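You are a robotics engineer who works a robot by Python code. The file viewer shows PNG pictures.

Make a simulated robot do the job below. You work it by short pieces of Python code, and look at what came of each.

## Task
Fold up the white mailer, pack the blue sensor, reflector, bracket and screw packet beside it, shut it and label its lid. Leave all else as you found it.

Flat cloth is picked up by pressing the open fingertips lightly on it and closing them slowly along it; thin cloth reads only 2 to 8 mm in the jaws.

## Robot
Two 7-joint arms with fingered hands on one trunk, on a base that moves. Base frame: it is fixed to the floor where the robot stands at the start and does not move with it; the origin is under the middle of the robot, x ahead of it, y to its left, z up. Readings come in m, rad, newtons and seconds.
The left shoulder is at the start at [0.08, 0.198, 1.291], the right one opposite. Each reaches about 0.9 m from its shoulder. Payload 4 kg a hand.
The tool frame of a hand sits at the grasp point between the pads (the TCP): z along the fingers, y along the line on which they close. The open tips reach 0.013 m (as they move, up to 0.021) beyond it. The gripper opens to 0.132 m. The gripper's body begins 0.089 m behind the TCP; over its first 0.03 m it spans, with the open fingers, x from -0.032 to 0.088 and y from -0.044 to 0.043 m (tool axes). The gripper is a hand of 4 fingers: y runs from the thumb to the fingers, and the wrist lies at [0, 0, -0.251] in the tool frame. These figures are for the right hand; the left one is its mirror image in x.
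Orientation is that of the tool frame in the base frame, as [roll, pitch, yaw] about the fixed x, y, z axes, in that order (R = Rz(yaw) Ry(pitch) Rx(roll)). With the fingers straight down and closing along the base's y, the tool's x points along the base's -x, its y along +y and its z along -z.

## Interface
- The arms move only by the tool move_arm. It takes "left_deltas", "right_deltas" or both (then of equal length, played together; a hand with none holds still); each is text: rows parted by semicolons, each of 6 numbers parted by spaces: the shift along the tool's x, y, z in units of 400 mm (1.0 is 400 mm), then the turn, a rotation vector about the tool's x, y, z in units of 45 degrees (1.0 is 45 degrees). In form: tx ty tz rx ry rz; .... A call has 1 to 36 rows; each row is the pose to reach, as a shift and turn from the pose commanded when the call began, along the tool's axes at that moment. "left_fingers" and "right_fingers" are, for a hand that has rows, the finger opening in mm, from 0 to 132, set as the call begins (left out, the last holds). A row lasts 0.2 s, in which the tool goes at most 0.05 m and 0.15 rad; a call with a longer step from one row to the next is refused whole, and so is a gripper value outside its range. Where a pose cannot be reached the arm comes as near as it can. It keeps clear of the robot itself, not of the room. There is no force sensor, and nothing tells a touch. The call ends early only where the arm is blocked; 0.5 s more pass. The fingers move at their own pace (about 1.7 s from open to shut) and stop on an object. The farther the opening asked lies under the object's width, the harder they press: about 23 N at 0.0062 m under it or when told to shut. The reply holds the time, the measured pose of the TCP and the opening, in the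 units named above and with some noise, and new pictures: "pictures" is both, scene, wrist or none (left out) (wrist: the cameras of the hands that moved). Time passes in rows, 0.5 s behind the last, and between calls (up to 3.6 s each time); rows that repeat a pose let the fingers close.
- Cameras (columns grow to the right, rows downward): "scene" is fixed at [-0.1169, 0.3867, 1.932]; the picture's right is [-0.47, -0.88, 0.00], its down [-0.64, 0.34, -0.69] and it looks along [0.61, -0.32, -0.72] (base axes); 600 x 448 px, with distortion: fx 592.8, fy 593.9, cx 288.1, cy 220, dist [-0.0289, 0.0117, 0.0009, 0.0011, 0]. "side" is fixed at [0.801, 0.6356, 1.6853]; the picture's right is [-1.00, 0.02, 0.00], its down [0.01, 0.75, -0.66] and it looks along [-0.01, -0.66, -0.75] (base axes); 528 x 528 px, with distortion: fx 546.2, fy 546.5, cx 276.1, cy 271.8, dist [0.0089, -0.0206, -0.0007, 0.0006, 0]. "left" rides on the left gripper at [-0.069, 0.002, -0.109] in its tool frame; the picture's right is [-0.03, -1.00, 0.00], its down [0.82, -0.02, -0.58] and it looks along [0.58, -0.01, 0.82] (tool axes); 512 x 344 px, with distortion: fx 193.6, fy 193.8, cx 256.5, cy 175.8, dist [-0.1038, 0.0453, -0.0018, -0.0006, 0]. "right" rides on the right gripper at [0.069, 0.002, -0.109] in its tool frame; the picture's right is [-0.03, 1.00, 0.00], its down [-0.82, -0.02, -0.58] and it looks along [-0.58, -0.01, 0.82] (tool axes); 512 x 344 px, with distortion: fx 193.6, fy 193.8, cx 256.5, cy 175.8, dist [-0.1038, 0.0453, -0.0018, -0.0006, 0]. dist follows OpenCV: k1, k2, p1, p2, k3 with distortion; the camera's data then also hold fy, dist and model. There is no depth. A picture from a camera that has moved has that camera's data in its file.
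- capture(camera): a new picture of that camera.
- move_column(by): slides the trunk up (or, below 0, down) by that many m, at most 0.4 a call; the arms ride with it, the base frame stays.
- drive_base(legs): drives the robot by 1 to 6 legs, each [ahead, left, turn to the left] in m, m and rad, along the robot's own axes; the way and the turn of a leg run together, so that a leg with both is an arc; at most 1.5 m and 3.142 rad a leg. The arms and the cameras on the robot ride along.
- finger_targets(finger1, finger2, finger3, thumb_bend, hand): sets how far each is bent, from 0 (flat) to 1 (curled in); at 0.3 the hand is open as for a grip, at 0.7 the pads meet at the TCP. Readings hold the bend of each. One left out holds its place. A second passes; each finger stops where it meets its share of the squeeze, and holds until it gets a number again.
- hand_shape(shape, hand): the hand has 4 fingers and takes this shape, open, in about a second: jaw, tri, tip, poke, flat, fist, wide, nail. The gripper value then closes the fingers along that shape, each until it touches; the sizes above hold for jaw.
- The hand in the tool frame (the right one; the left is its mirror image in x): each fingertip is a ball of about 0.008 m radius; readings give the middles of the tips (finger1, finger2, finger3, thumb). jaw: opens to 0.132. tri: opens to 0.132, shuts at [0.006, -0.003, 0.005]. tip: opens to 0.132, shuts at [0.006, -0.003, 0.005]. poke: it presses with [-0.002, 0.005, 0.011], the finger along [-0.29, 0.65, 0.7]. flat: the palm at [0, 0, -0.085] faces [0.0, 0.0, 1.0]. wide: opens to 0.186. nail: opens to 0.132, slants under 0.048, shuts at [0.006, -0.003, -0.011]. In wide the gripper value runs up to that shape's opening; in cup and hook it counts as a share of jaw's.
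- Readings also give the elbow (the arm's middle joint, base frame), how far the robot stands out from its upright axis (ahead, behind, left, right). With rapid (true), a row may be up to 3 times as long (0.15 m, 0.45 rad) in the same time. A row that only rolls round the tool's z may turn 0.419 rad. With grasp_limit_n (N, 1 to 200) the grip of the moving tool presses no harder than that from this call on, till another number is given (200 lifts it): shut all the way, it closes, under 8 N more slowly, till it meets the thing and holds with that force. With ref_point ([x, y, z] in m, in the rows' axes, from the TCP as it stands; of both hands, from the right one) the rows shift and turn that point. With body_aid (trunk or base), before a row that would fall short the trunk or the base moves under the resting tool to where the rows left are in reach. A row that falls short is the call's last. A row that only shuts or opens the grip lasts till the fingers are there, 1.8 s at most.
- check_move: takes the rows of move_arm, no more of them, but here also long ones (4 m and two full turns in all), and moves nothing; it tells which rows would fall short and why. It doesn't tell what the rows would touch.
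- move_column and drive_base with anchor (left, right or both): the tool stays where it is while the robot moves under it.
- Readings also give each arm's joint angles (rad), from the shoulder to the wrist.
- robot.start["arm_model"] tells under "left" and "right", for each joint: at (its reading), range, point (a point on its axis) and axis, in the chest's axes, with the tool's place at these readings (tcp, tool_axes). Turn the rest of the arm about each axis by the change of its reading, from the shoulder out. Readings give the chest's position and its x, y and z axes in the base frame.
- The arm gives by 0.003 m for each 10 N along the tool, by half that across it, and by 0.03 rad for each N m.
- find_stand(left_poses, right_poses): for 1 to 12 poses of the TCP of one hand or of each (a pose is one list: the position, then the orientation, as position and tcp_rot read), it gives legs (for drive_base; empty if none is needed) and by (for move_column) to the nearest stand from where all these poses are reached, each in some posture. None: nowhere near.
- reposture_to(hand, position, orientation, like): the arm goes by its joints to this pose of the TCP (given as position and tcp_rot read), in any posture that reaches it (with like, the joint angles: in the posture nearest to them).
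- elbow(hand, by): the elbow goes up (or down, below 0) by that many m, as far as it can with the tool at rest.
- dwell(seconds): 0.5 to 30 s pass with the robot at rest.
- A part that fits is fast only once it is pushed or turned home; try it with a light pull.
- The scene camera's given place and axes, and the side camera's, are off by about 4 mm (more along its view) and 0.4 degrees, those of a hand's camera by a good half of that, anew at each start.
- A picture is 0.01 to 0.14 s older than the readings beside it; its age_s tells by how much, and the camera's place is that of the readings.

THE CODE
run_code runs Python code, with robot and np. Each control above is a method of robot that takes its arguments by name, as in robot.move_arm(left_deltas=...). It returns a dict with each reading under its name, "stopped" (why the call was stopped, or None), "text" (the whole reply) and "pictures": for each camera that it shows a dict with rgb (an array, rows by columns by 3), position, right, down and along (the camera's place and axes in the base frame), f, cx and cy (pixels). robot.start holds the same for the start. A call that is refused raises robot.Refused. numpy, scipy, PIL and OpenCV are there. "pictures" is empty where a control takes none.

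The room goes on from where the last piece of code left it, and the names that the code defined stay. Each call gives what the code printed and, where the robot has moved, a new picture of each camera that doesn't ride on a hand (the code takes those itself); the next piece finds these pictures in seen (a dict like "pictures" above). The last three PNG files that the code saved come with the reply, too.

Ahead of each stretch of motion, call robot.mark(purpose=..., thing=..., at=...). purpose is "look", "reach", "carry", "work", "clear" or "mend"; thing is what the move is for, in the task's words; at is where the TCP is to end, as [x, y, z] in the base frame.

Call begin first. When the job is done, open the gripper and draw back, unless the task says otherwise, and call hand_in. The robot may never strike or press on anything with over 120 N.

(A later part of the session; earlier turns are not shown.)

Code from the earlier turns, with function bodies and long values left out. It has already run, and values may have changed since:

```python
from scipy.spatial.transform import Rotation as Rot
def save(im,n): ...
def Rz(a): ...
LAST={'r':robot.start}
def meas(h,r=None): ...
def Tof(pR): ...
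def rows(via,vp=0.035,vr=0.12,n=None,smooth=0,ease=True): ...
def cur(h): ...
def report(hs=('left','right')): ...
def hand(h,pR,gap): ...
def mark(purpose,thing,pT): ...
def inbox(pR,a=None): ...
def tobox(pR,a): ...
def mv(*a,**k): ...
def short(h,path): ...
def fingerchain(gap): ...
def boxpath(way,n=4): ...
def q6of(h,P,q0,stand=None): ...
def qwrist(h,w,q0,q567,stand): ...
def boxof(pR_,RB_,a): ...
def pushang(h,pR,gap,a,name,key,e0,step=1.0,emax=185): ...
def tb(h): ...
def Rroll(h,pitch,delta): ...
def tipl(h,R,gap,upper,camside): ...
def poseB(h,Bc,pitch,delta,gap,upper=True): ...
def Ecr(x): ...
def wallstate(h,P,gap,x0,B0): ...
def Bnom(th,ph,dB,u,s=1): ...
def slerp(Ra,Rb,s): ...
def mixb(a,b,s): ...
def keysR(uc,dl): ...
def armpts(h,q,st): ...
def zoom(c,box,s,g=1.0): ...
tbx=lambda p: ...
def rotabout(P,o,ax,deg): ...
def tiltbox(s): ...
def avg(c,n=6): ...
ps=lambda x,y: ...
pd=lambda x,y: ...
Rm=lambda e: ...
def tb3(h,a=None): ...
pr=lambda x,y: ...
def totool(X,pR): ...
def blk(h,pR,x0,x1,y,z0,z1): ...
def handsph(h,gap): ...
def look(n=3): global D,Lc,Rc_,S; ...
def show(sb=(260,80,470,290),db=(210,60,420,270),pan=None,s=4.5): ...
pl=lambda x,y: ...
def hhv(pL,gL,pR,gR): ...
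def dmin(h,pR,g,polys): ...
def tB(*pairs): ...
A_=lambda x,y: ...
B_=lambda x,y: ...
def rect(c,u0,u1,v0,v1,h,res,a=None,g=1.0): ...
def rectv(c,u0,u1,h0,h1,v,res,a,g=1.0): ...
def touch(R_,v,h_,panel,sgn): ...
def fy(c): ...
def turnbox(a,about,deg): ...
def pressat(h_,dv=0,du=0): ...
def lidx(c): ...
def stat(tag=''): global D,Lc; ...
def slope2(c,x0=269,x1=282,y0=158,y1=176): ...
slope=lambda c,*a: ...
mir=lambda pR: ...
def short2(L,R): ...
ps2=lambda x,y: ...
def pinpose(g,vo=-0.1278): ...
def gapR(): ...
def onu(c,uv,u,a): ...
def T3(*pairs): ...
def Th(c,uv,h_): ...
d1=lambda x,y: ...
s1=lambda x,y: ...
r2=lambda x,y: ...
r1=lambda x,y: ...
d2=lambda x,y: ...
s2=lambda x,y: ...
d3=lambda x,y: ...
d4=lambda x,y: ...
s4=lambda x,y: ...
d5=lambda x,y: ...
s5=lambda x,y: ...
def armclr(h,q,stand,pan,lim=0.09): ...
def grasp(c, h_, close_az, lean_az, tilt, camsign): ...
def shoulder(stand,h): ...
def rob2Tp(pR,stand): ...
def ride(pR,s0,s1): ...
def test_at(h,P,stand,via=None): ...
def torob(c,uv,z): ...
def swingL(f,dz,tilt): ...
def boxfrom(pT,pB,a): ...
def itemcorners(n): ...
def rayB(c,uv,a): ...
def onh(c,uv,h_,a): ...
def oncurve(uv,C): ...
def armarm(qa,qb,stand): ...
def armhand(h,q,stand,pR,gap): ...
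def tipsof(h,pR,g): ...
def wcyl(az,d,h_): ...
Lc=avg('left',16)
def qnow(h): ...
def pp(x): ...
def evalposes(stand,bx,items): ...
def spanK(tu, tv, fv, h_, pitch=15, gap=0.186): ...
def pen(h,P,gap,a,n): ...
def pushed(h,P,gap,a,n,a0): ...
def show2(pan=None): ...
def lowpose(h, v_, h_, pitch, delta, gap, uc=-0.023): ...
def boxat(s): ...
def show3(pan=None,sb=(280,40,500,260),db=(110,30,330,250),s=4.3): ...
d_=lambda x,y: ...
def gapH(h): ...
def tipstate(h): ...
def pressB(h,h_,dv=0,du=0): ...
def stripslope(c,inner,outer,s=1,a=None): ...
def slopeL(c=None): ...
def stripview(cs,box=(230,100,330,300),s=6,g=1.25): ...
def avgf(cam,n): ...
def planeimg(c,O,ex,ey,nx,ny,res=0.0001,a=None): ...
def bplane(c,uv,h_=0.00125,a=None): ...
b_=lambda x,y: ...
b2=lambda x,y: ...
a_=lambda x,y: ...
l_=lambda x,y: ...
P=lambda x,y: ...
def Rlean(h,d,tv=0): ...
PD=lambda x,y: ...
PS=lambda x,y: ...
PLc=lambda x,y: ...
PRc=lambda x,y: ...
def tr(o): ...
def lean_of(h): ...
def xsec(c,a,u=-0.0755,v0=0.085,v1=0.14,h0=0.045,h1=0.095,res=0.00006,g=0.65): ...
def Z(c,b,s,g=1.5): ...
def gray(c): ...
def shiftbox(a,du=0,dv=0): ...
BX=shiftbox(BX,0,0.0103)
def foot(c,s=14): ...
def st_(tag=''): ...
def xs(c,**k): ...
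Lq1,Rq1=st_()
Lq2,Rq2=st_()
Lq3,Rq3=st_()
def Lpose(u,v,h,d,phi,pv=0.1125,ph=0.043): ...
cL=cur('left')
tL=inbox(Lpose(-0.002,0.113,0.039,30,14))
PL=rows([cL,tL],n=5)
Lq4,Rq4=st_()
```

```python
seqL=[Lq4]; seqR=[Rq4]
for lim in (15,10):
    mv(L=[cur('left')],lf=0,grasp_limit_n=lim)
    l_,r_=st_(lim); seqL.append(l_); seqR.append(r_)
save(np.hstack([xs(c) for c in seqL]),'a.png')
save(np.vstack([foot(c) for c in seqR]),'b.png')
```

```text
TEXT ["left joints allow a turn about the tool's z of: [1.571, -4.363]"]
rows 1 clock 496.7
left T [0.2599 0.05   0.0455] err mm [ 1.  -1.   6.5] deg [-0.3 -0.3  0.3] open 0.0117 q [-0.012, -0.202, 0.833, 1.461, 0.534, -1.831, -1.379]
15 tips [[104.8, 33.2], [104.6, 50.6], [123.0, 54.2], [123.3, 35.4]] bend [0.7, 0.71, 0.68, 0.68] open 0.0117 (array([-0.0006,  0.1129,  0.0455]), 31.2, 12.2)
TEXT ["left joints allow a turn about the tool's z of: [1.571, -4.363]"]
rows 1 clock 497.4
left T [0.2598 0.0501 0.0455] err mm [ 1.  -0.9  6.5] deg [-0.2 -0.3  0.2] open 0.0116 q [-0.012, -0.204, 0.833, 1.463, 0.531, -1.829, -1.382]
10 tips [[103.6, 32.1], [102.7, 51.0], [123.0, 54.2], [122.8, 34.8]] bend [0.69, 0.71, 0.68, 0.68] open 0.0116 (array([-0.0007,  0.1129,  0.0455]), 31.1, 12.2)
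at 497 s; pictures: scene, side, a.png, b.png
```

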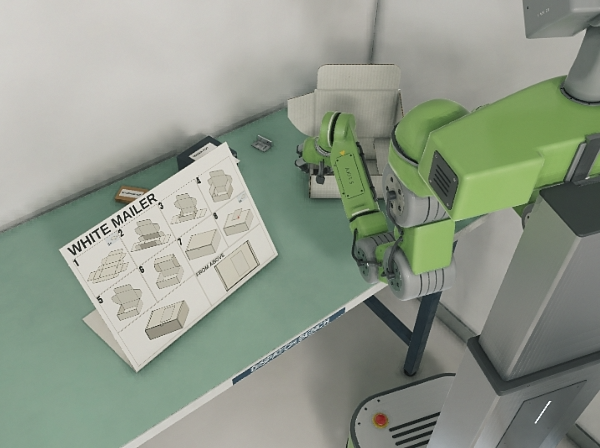

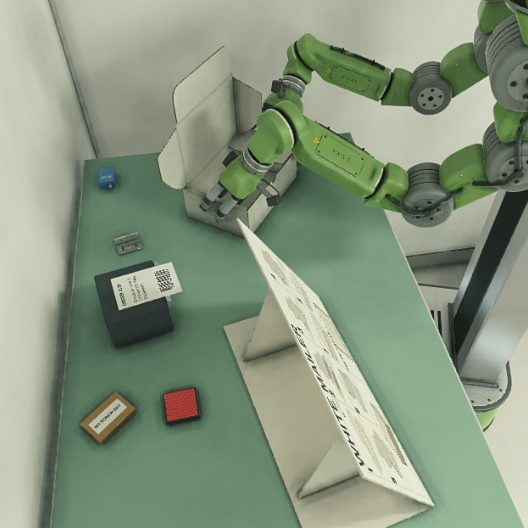

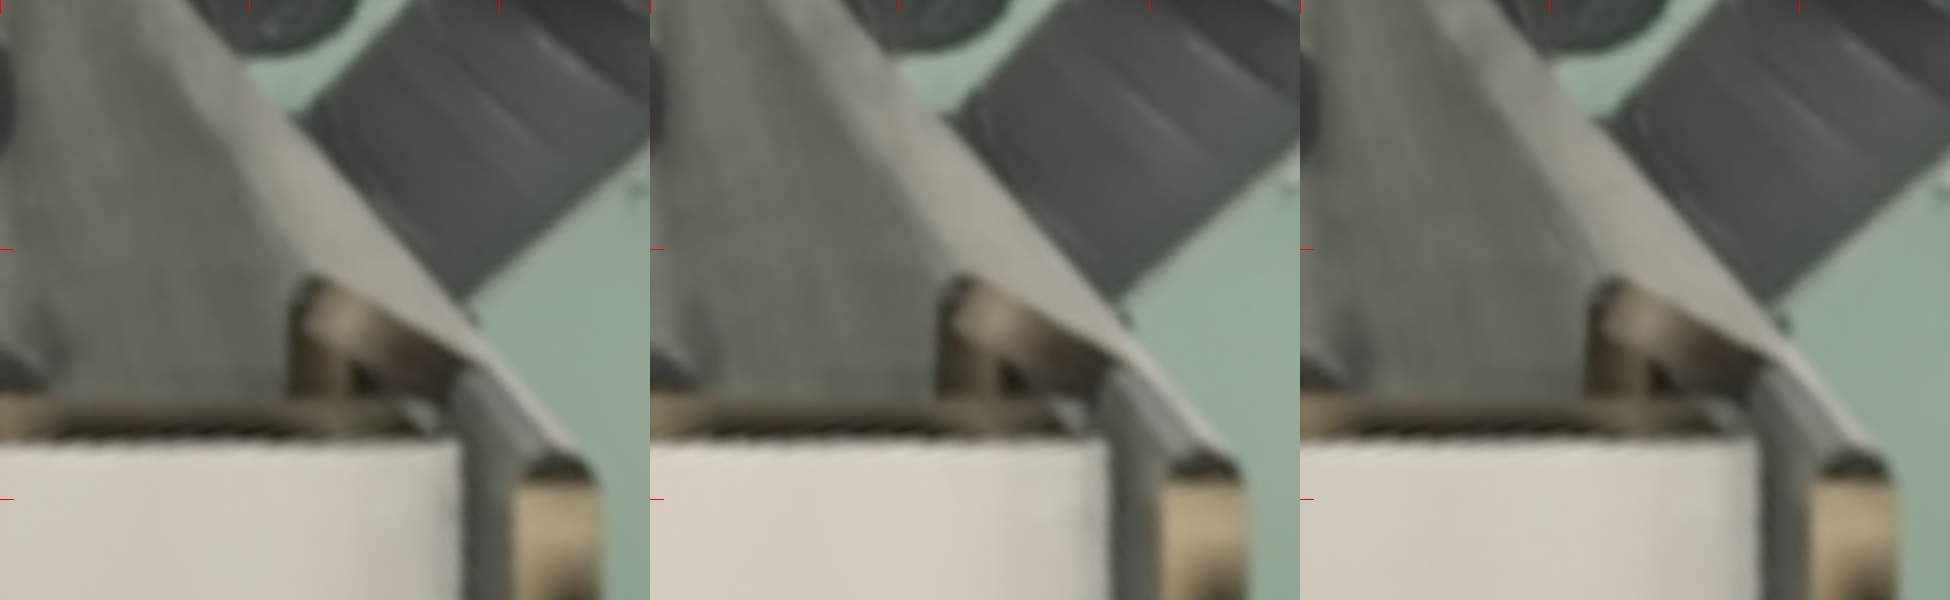

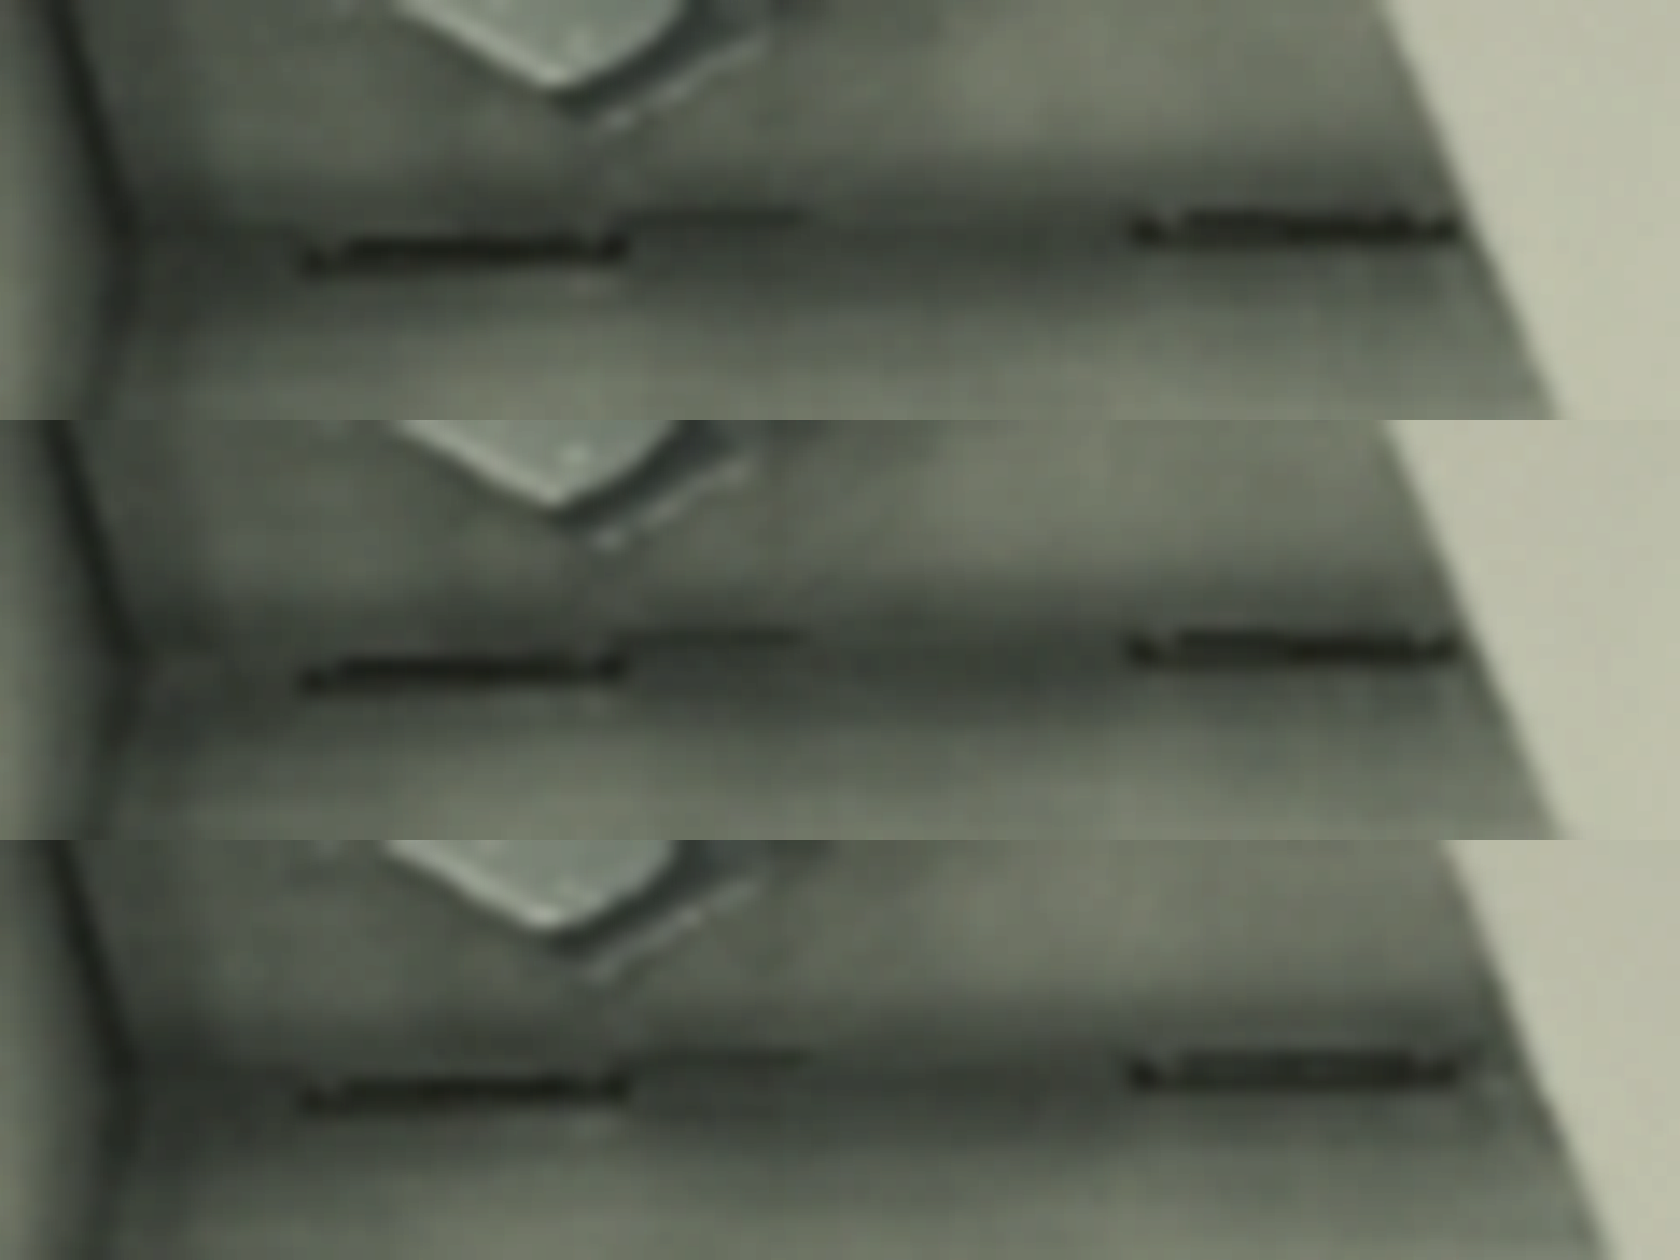

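```python
seqL=seqL[-1:]; seqR=seqR[-1:]
for lim in (6,3):
    mv(L=[cur('left')],lf=0,grasp_limit_n=lim)
    l_,r_=st_(lim); seqL.append(l_); seqR.append(r_)
    print(LAST['r']['right_opening'])
save(np.hstack([xs(c) for c in seqL]),'a.png')
save(np.vstack([foot(c) for c in seqR]),'b.png')
```

```text
TEXT ["left joints allow a turn about the tool's z of: [1.571, -4.363]"]
rows 1 clock 498.2
left T [0.2594 0.0495 0.046 ] err mm [ 0.5 -1.5  7. ] deg [ 0.1 -0.5  0.2] open 0.0117 q [-0.012, -0.204, 0.831, 1.464, 0.531, -1.827, -1.388]
6 tips [[101.6, 31.8], [102.8, 50.2], [122.2, 54.8], [123.2, 35.4]] bend [0.68, 0.71, 0.68, 0.68] open 0.0117 (array([-0.0006,  0.1121,  0.046 ]), 31.1, 12.5)
0.1628
TEXT ["left joints allow a turn about the tool's z of: [1.571, -4.363]"]
rows 1 clock 498.9
left T [0.2598 0.0512 0.0431] err mm [0.9 0.1 4.1] deg [ 0.  -0.2 -0. ] open 0.012 q [-0.014, -0.202, 0.827, 1.461, 0.527, -1.824, -1.391]
3 tips [[102.2, 28.5], [101.9, 46.4], [123.7, 51.8], [125.0, 33.5]] bend [0.66, 0.69, 0.68, 0.68] open 0.012 (array([-0.0013,  0.1137,  0.0431]), 30.9, 12.2)
0.1655
at 499 s; pictures: scene, side, a.png, b.png
```

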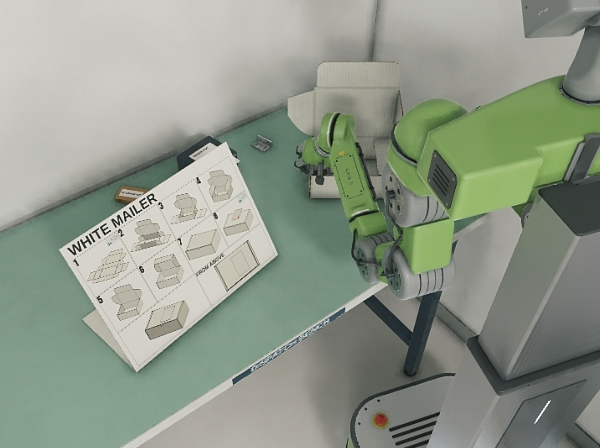

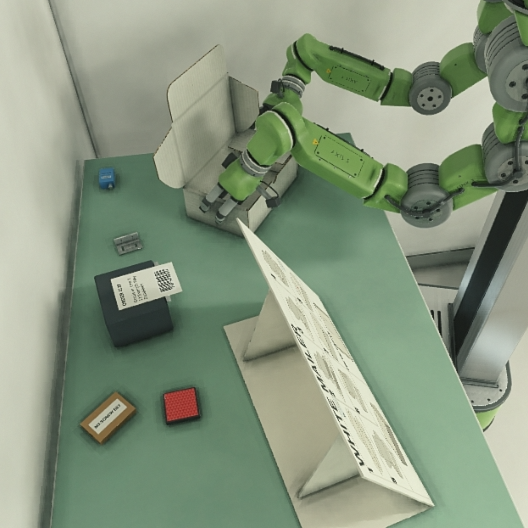

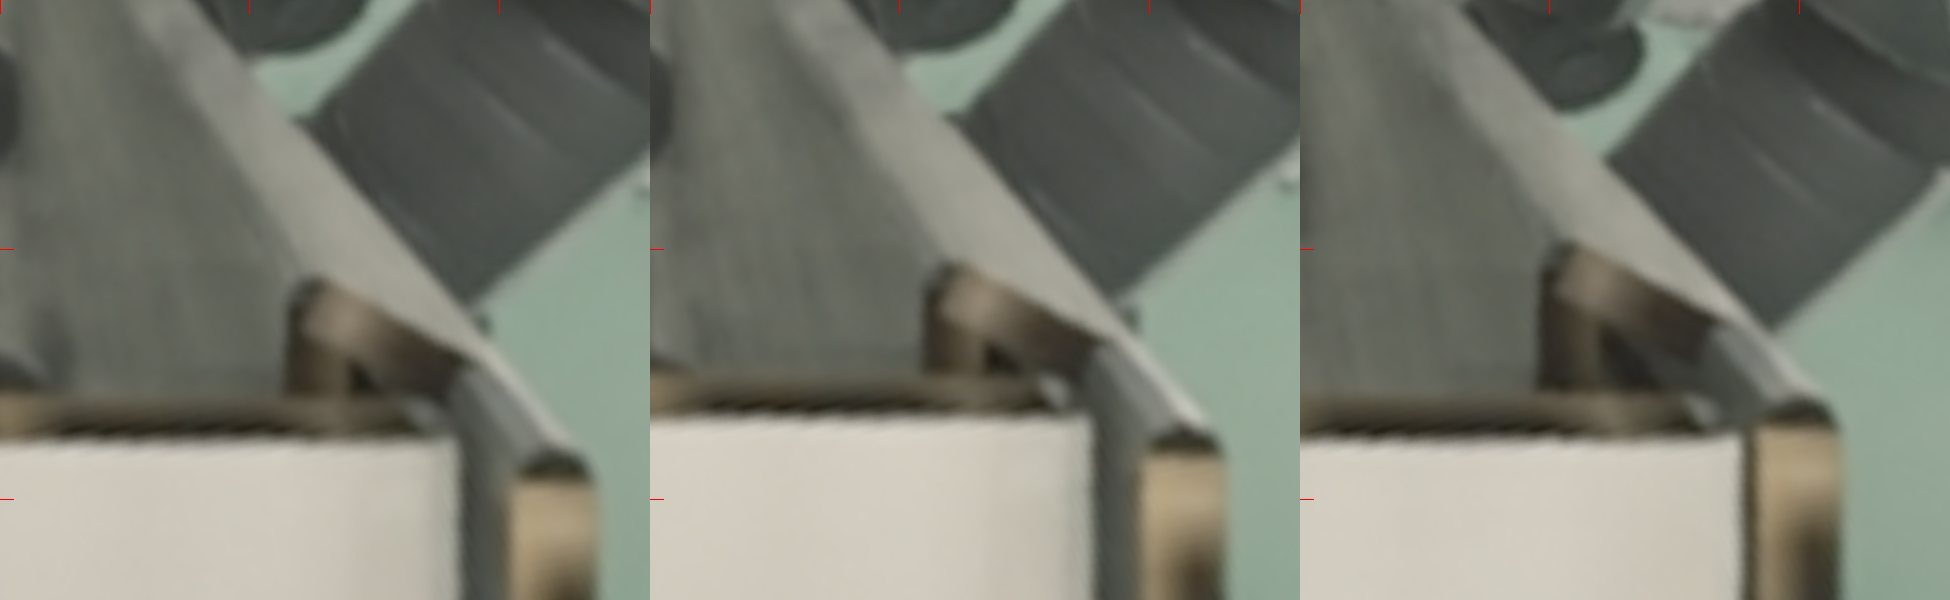

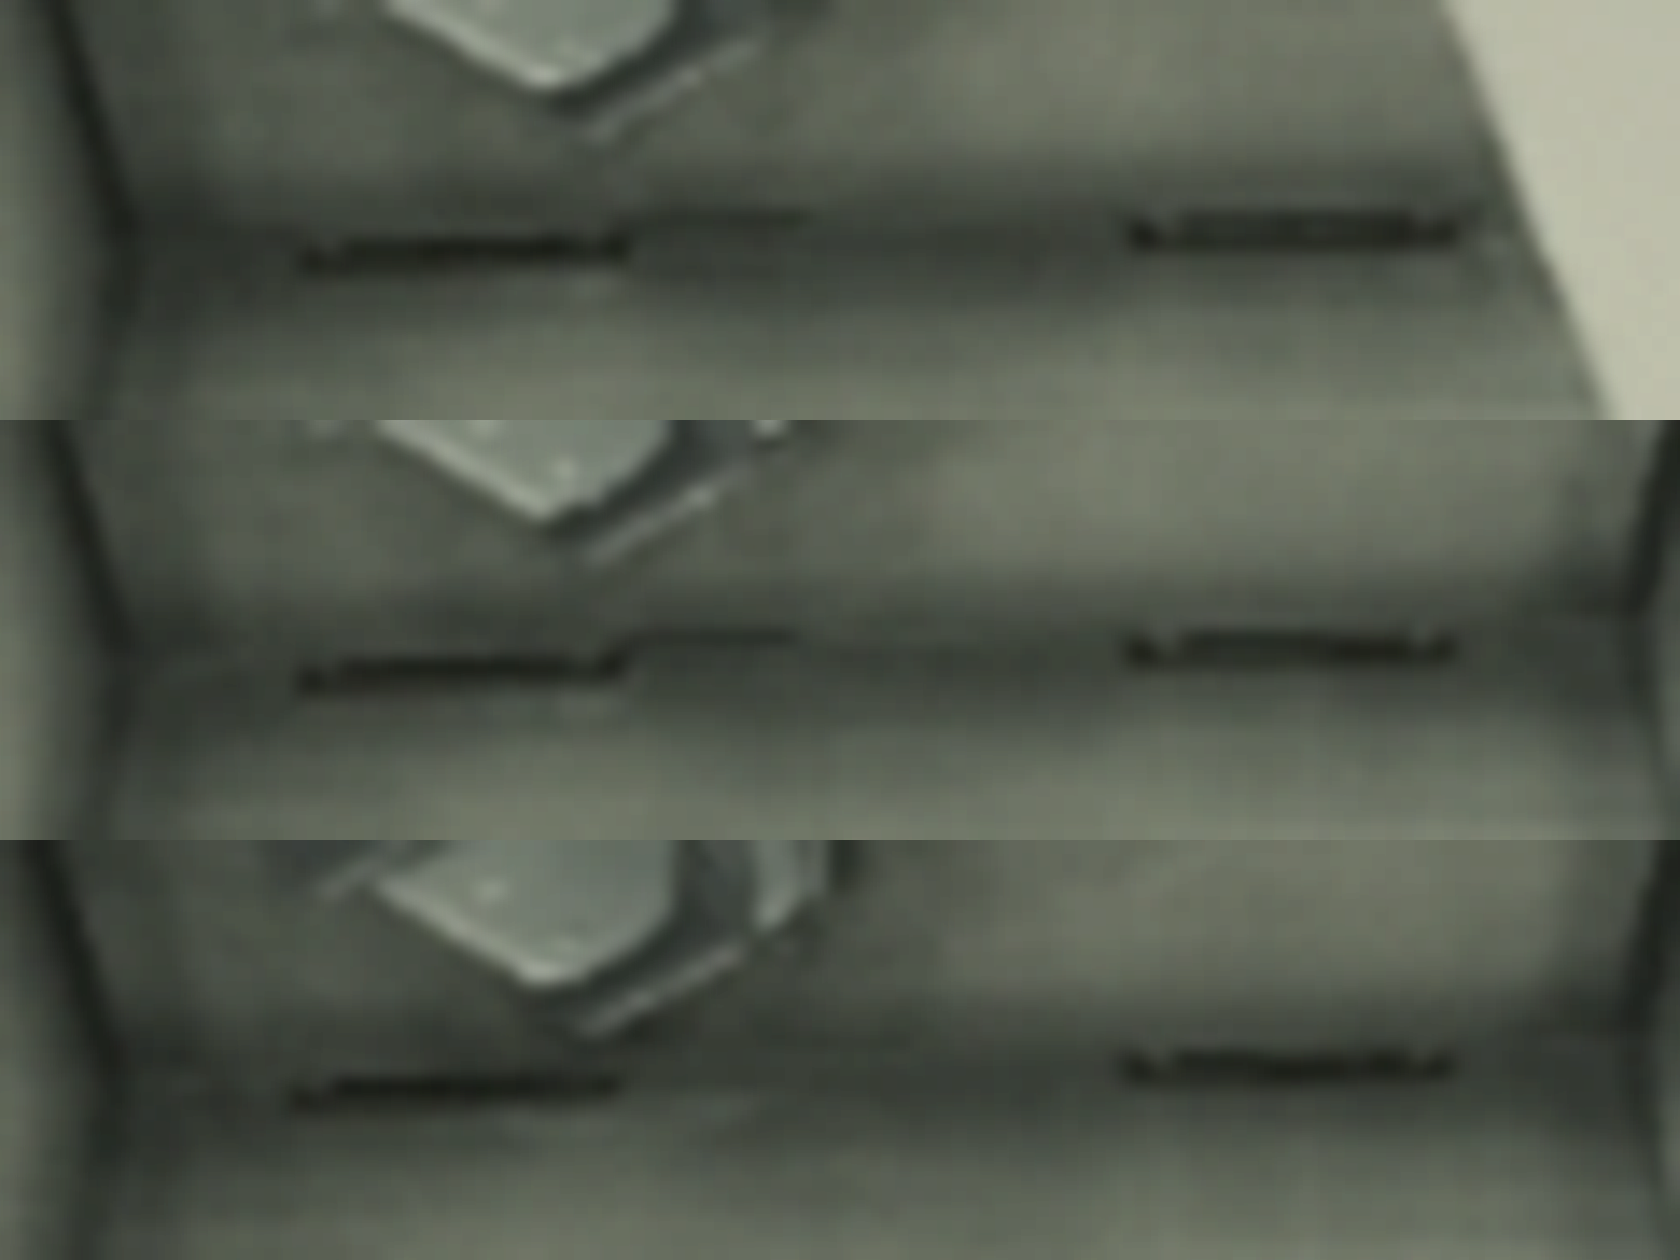

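```python
seqL=seqL[-1:]; seqR=seqR[-1:]
cL=cur('left')
mv(L=rows([cL,(cL[0]+np.array([0,0,-0.004]),cL[1])],n=2),lf=0,grasp_limit_n=4)
l_,r_=st_(4); seqL.append(l_); seqR.append(r_)
cL=cur('left')
mv(L=rows([cL,(cL[0]+np.array([0,0,-0.005]),cL[1])],n=2),lf=0,grasp_limit_n=6)
l_,r_=st_(6); seqL.append(l_); seqR.append(r_)
print(LAST['r']['right_opening'])
save(np.hstack([xs(c) for c in seqL]),'a.png')
save(np.vstack([foot(c) for c in seqR]),'b.png')
```

```text
TEXT ["left joints allow a turn about the tool's z of: [1.571, -4.363]"]
rows 2 clock 499.7
left T [0.2585 0.0498 0.0388] err mm [-0.3 -1.3  3.8] deg [-0.  -0.3  0.1] open 0.013 q [-0.014, -0.206, 0.82, 1.463, 0.522, -1.81, -1.396]
4 tips [[101.5, 24.0], [100.0, 42.5], [121.8, 47.5], [123.1, 29.2]] bend [0.67, 0.7, 0.68, 0.68] open 0.013 (array([-0.0015,  0.1118,  0.0388]), 31.0, 12.3)
TEXT ["left joints allow a turn about the tool's z of: [1.571, -4.363]"]
rows 2 clock 500.5
left T [0.2596 0.0483 0.0377] err mm [ 0.7 -2.7  7.7] deg [-0.1 -0.5  0.1] open 0.0121 q [-0.014, -0.206, 0.813, 1.461, 0.515, -1.798, -1.4]
6 tips [[101.3, 23.1], [101.2, 41.6], [121.4, 46.5], [122.6, 28.1]] bend [0.68, 0.7, 0.68, 0.68] open 0.0121 (array([0.0003, 0.1114, 0.0377]), 31.2, 12.4)
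0.1658
at 501 s; pictures: scene, side, a.png, b.png
```

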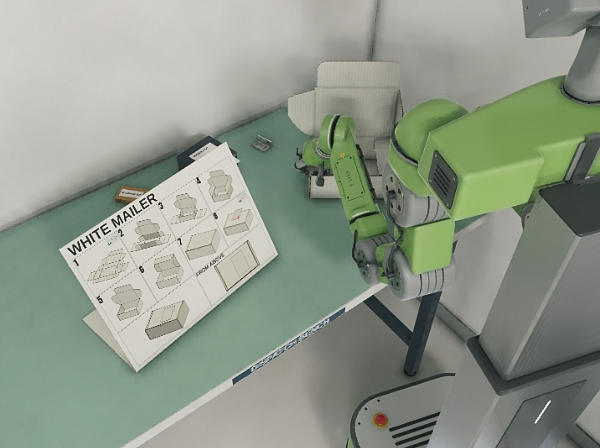

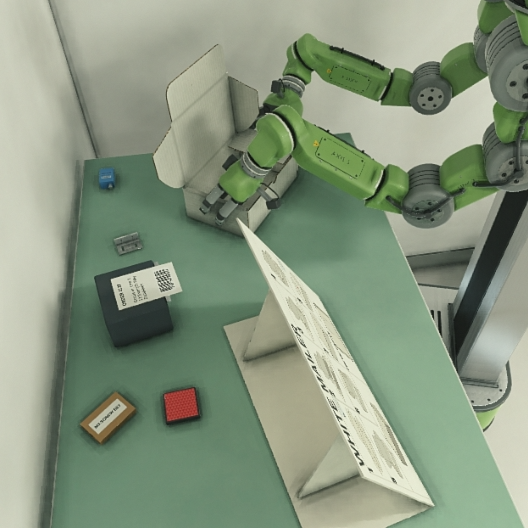

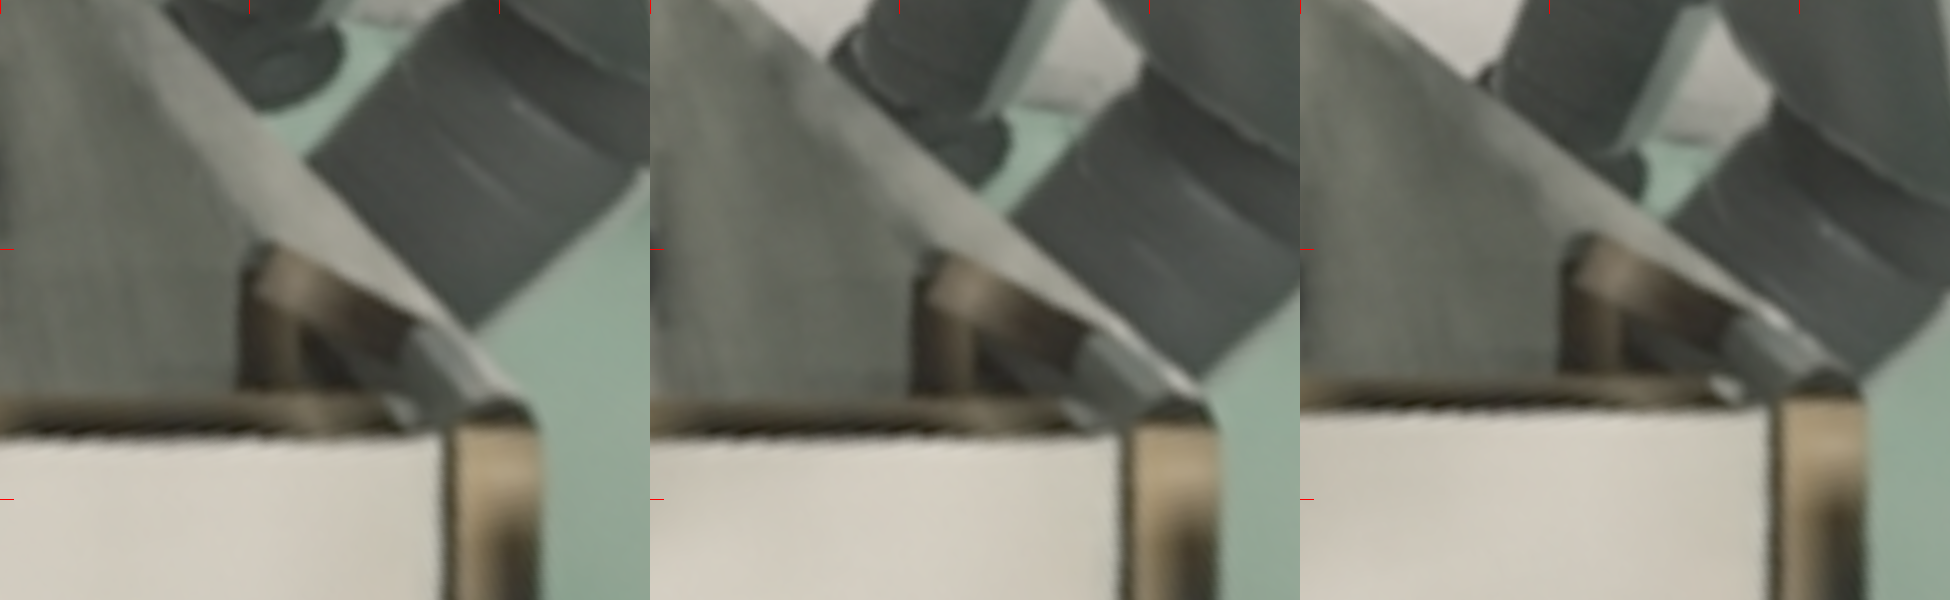

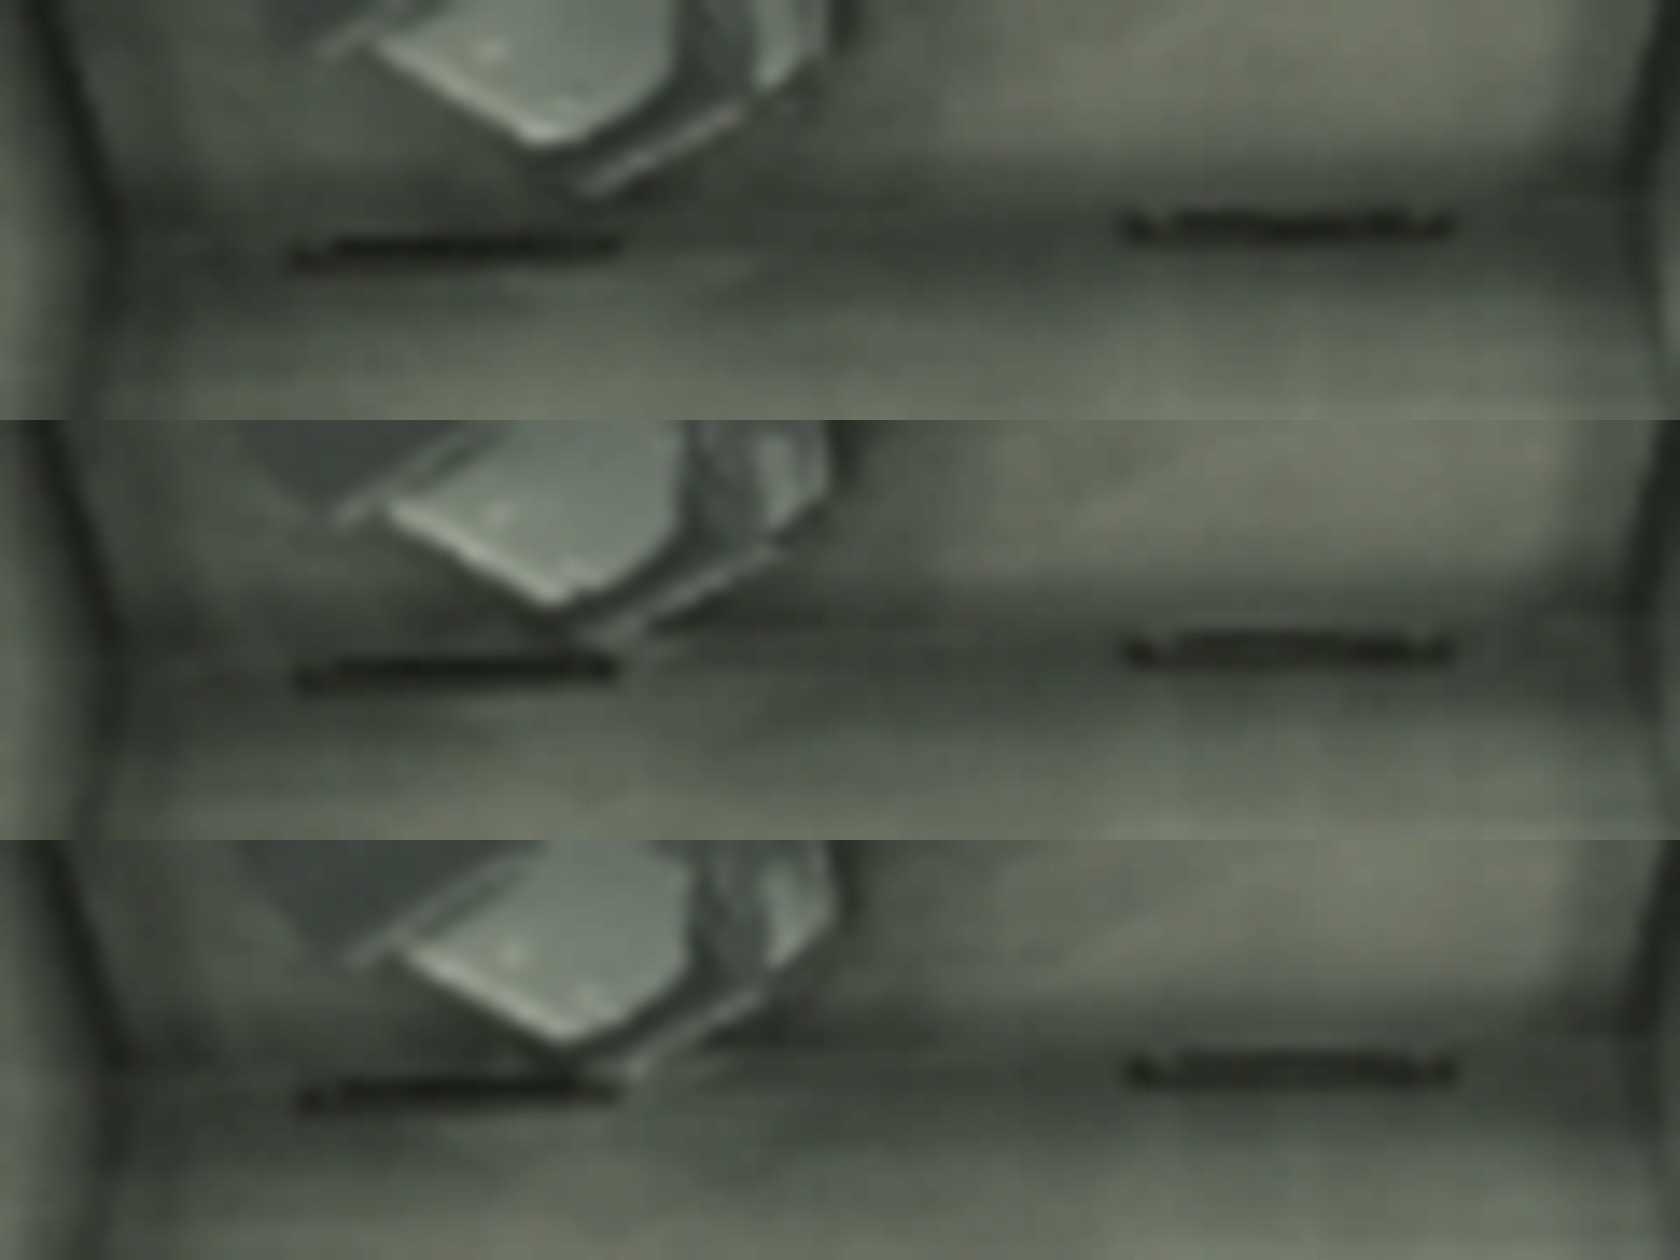

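```python
mv(R=[cur('right')]*3,rf=0)
print(LAST['r']['right_opening'])
p0=lean_of('left')[0].copy(); print(p0)
R0=Lpose(0,0,0,30,14)[1]
def fpose(p0,R0,F):
    F=np.array(F,float); z=R0[:,2]
    return inbox((p0+(0.15*F+0.15*(F@z)*z)*1e-3,R0))
tL=fpose(p0,R0,(0,24,-35))
mv(L=rows([cur('left'),tL],n=2),lf=0,grasp_limit_n=200)
LAST['r']=robot.finger_targets(finger3=0.6,thumb_bend=0.6,hand='left')
report('left') if False else None
La1,Ra1=st_('outer open')
print(np.round((Tof(meas('left'))[0]-cur('left')[0])@Rz(BX['rot'])*1000,1), LAST['r']['right_opening'])
save(np.hstack([xs(seqL[-1]),xs(La1)]),'a.png')
save(np.vstack([foot(seqR[-1]),foot(Ra1)]),'b.png')
save(Z(Lc,(0,0,512,344),2.5,1.3),'c.png')
```

```text
TEXT ["right joints allow a turn about the tool's z of: [2.269, -4.014]"]
rows 3 clock 501.8
right T [ 0.1207 -0.1218  0.0545] err mm [-2.5 -0.5  1. ] deg [ 0.3 -0.2  0.2] open 0.1607 q [0.024, -0.298, 0.881, 1.293, 1.499, -1.803, 0.983]
0.1607
[-0.0005  0.1114  0.0371]
TEXT ["left joints allow a turn about the tool's z of: [1.571, -4.538]"]
rows 2 clock 502.6
left T [0.2614 0.0488 0.0356] err mm [-2.6 -2.   8.1] deg [-0.2 -0.4 -0. ] open 0.0127 q [-0.009, -0.192, 0.806, 1.447, 0.517, -1.787, -1.407]
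outer open tips [[104.6, 15.9], [104.2, 35.5], [136.0, 41.1], [135.8, 22.3]] bend [0.69, 0.71, 0.61, 0.6] open 0.0177 (array([0.0033, 0.1134, 0.0293]), 30.8, 12.1)
[ 1.2 -2.7  1.8] 0.1586
at 504 s; pictures: scene, side, a.png, b.png, c.png
```

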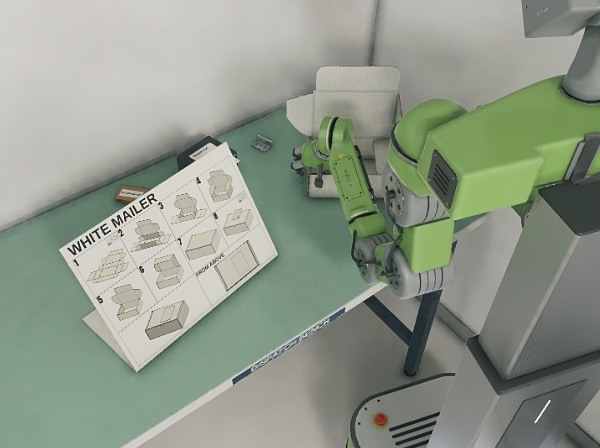

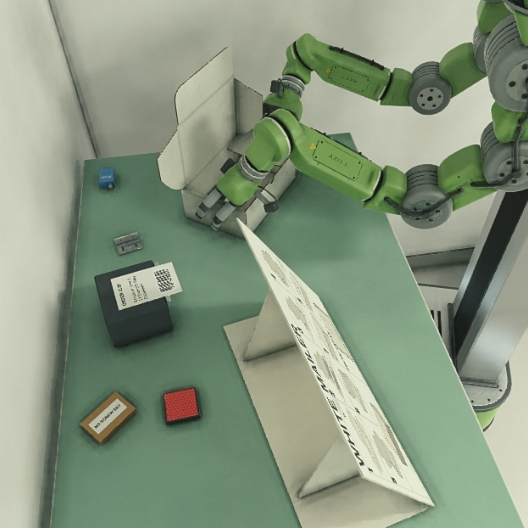

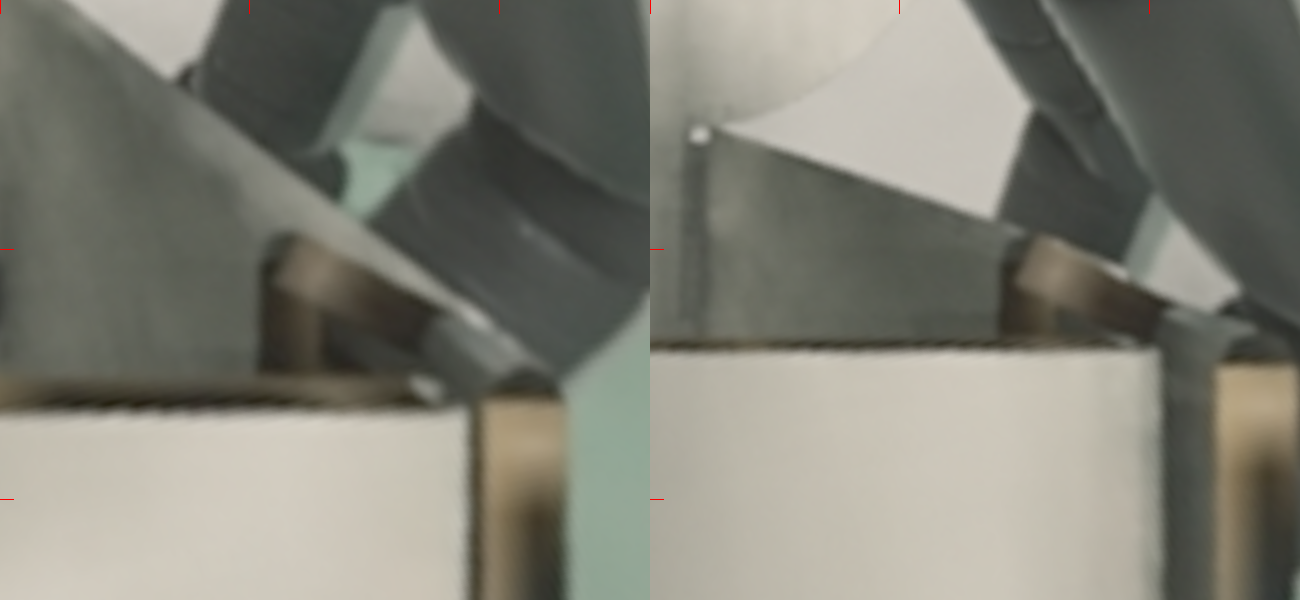

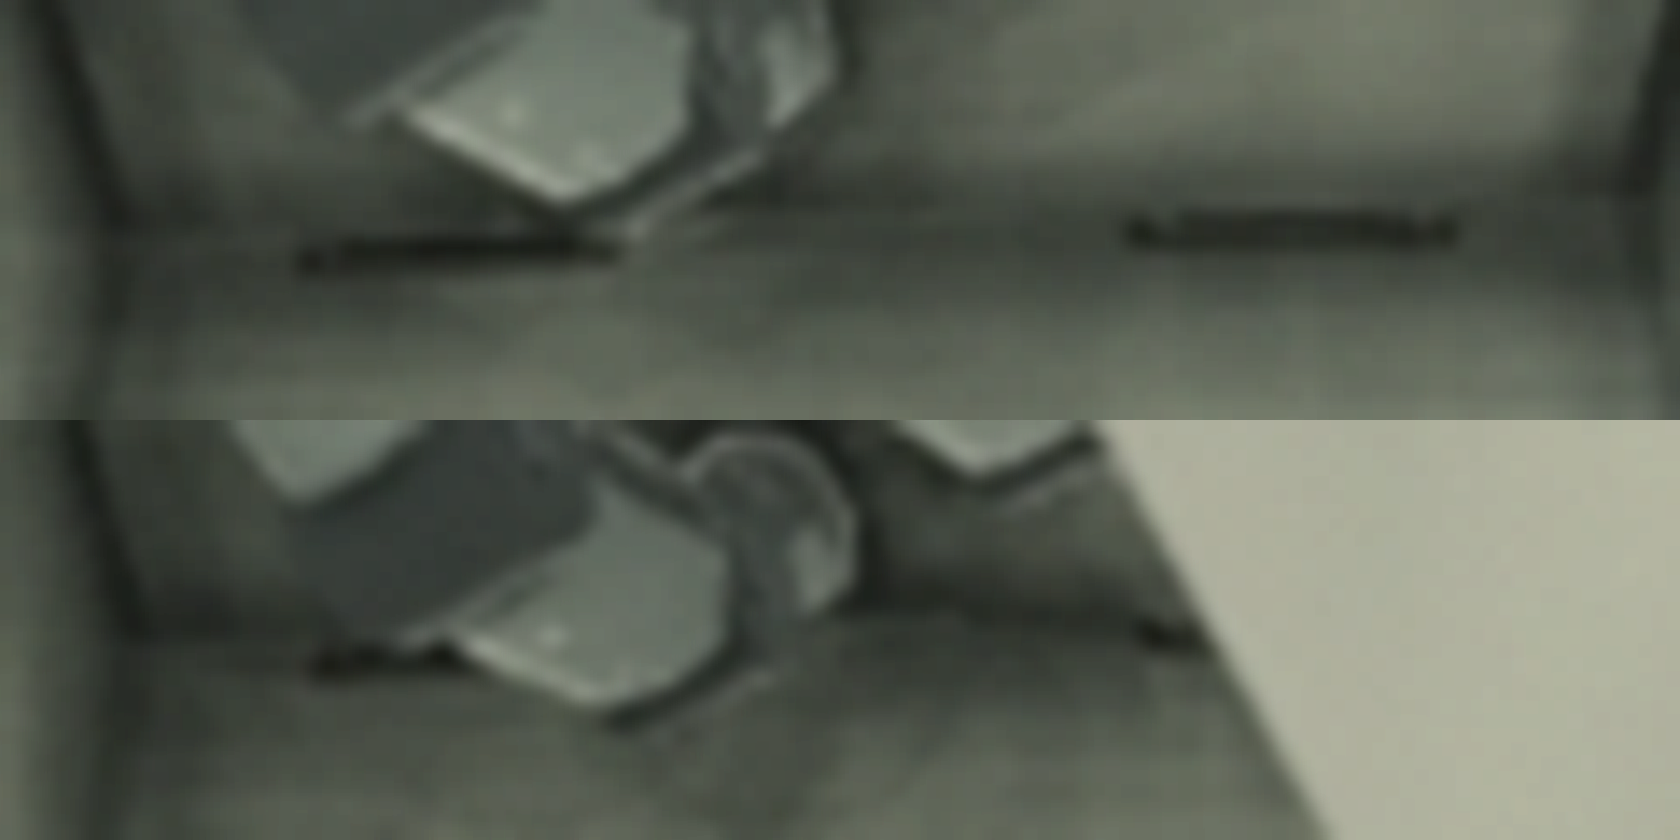

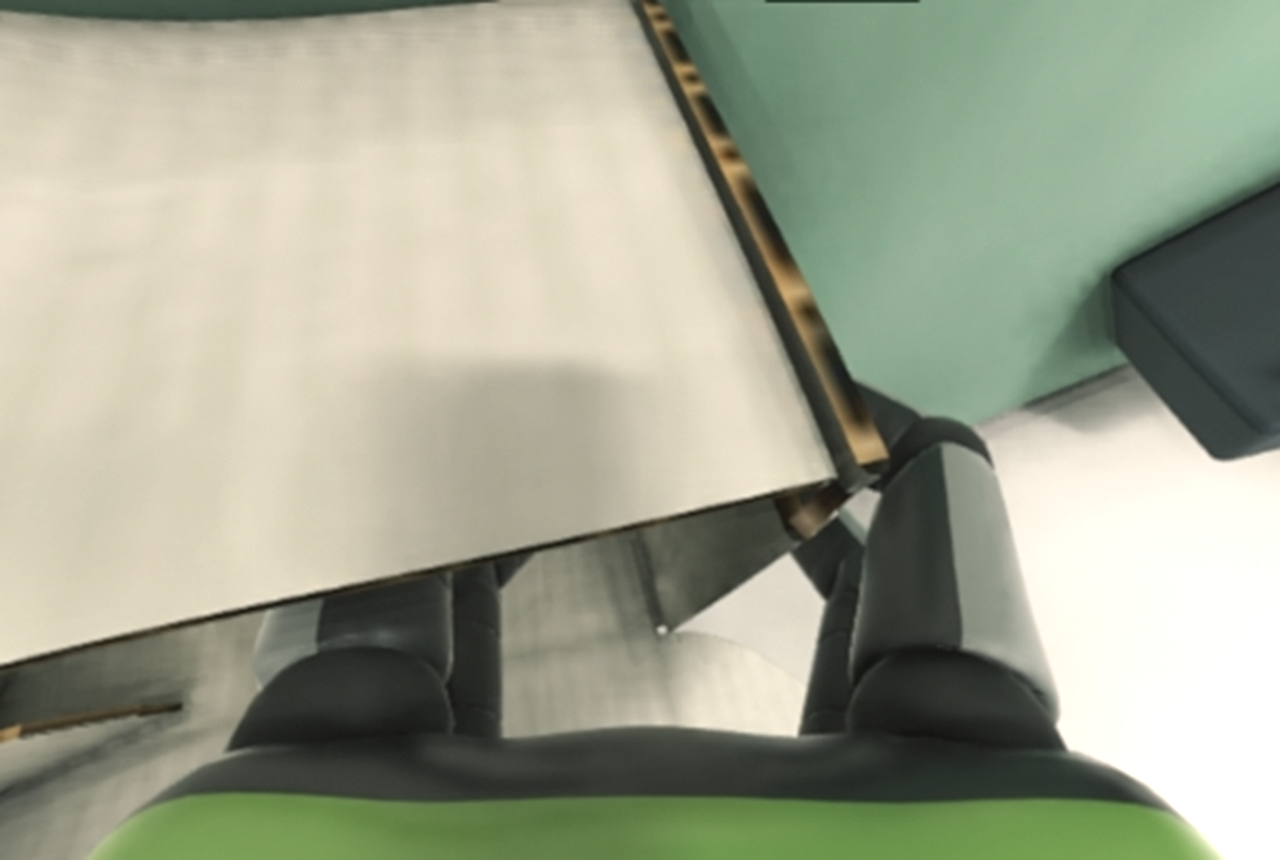

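```python
for g in (0,0.03,0.06,0.1,0.132,0.186):
    print(g, np.round(np.array(fingerchain(g)),4).tolist())
print(LAST['r']['left_fingertips'], LAST['r']['left_bend'])
P_,r_,*rest=hand('left',(np.zeros(3),np.eye(3)),0.0) if True else None
print(len(P_), np.unique(np.round(r_,4)))
```

```text
0 [[0.028, -0.097], [0.037, -0.047], [0.0212, -0.0138], [0.008, 0.005]]
0.03 [[0.028, -0.097], [0.0422, -0.0486], [0.0334, -0.0155], [0.023, 0.005]]
0.06 [[0.028, -0.097], [0.0475, -0.0502], [0.0454, -0.0168], [0.038, 0.005]]
0.1 [[0.028, -0.097], [0.0544, -0.0523], [0.0613, -0.0178], [0.058, 0.005]]
0.132 [[0.028, -0.097], [0.06, -0.054], [0.074, -0.018], [0.074, 0.005]]
0.186 [[0.028, -0.097], [0.0662, -0.0594], [0.091, -0.0299], [0.1036, -0.0106]]
[[-0.0183, 0.0118, 0.002], [0.0191, 0.0073, 0.0015], [0.0177, -0.0249, 0.0034], [-0.0192, -0.02, 0.0031]] [0.69, 0.71, 0.61, 0.6]
89 [0.008 0.01  0.011 0.012 0.016 0.019 0.038 0.048]
at 504 s; pictures: none, as the robot has not moved
```

```python
am=robot.start['arm_model']['left']
print(am.keys() if isinstance(am,dict) else type(am))
J=am['joints'] if 'joints' in am else None
print(J[0] if J else am)
def FK(q):
    Rr=np.eye(3); t=np.zeros(3)
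    for j,qq in zip(J,q):
        ax=np.array(j['axis']); pt_=np.array(j['point'])
        Rj=Rot.from_rotvec(ax*(qq-j['at'])).as_matrix()
        t=t+Rr@(pt_-Rj@pt_); Rr=Rr@Rj
    return Rr@np.array(am['tcp'])+t, Rr@np.array(am['tool_axes']).T
Q={'a0 (cmd 49.0, meas 48.7)':[0.115,-0.154,0.888,1.354,0.853,-1.958,-1.321],'a1 (40.0,45.7)':[0.117,-0.157,0.878,1.358,0.845,-1.937,-1.333],'a2 (29.0,45.3)':[0.119,-0.157,0.867,1.361,0.834,-1.913,-1.351],
'p0 (42,42.4;43)':[0.117,-0.215,0.756,1.482,0.777,-1.59,-1.513],'p1 (24,37.6;47.5,48.4)':[0.136,-0.244,0.696,1.522,0.77,-1.426,-1.63],'p2 (24.5,37.8;53,51)':[0.133,-0.269,0.675,1.55,0.74,-1.344,-1.662],'p3 (23.5,38.4;57,53.7)':[0.141,-0.283,0.656,1.566,0.747,-1.274,-1.691]}
for k,q in Q.items():
    p,Rq=FK(q); print(k,np.round(p*1000,1), round(np.degrees(np.arccos(-Rq[2,2])),1))
print(LAST['r']['text'][-700:])
```

```text
dict_keys(['at', 'range', 'point', 'axis', 'slides', 'tcp', 'tool_axes'])
{'at': [-0.21258, -0.51662, 1.59488, 0.96761, 1.90206, 2.80125, -2.59757], 'range': [[-1.8675, 1.8675], [-1.15192, 2.16421], [-0.45379, 1.65806], [0.03491, 2.56563], [-2.86234, 2.86234], [-2.86234, 2.86234], [-3.00197, 3.00197]], 'point': [[0.0779, 0.1987, 0.1001], [0.0781, 0.1986, 0.0001], [-0.0028, 0.216, -0.1461], [0.1586, 0.1811, -0.1934], [0.2595, 0.1593, -0.1806], [0.4397, 0.1205, -0.0854], [0.4399, 0.1204, -0.1554]], 'axis': [[-0.0015, 0.0008, 1.0], [-0.211, -0.9775, 0.0005], [-0.211, -0.9775, 0.0005], [-0.211, -0.9775, 0.0005], [-0.8685, 0.1872, -0.4591], [-0.7423, 0.4486, 0.4977], [-0.0025, 0.0014, 1.0]], 'slides': [False, False, False, False, False, False, False], 'tcp': [0.4404, 0.1202, -0.3367], 'tool_axes': [[-1.0, -0.0005, -0.0025], [-0.0005, 1.0, -0.0014], [0.0025, -0.0014, -1.0]]}
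Traceback (most recent call last):
  File "code391", line 15, in <module>
    p,Rq=FK(q); print(k,np.round(p*1000,1), round(np.degrees(np.arccos(-Rq[2,2])),1))
         ~~^^^
  File "code391", line 7, in FK
    for j,qq in zip(J,q):
                ~~~^^^^^
TypeError: 'NoneType' object is not iterable
at 504 s; pictures: none, as the robot has not moved
```

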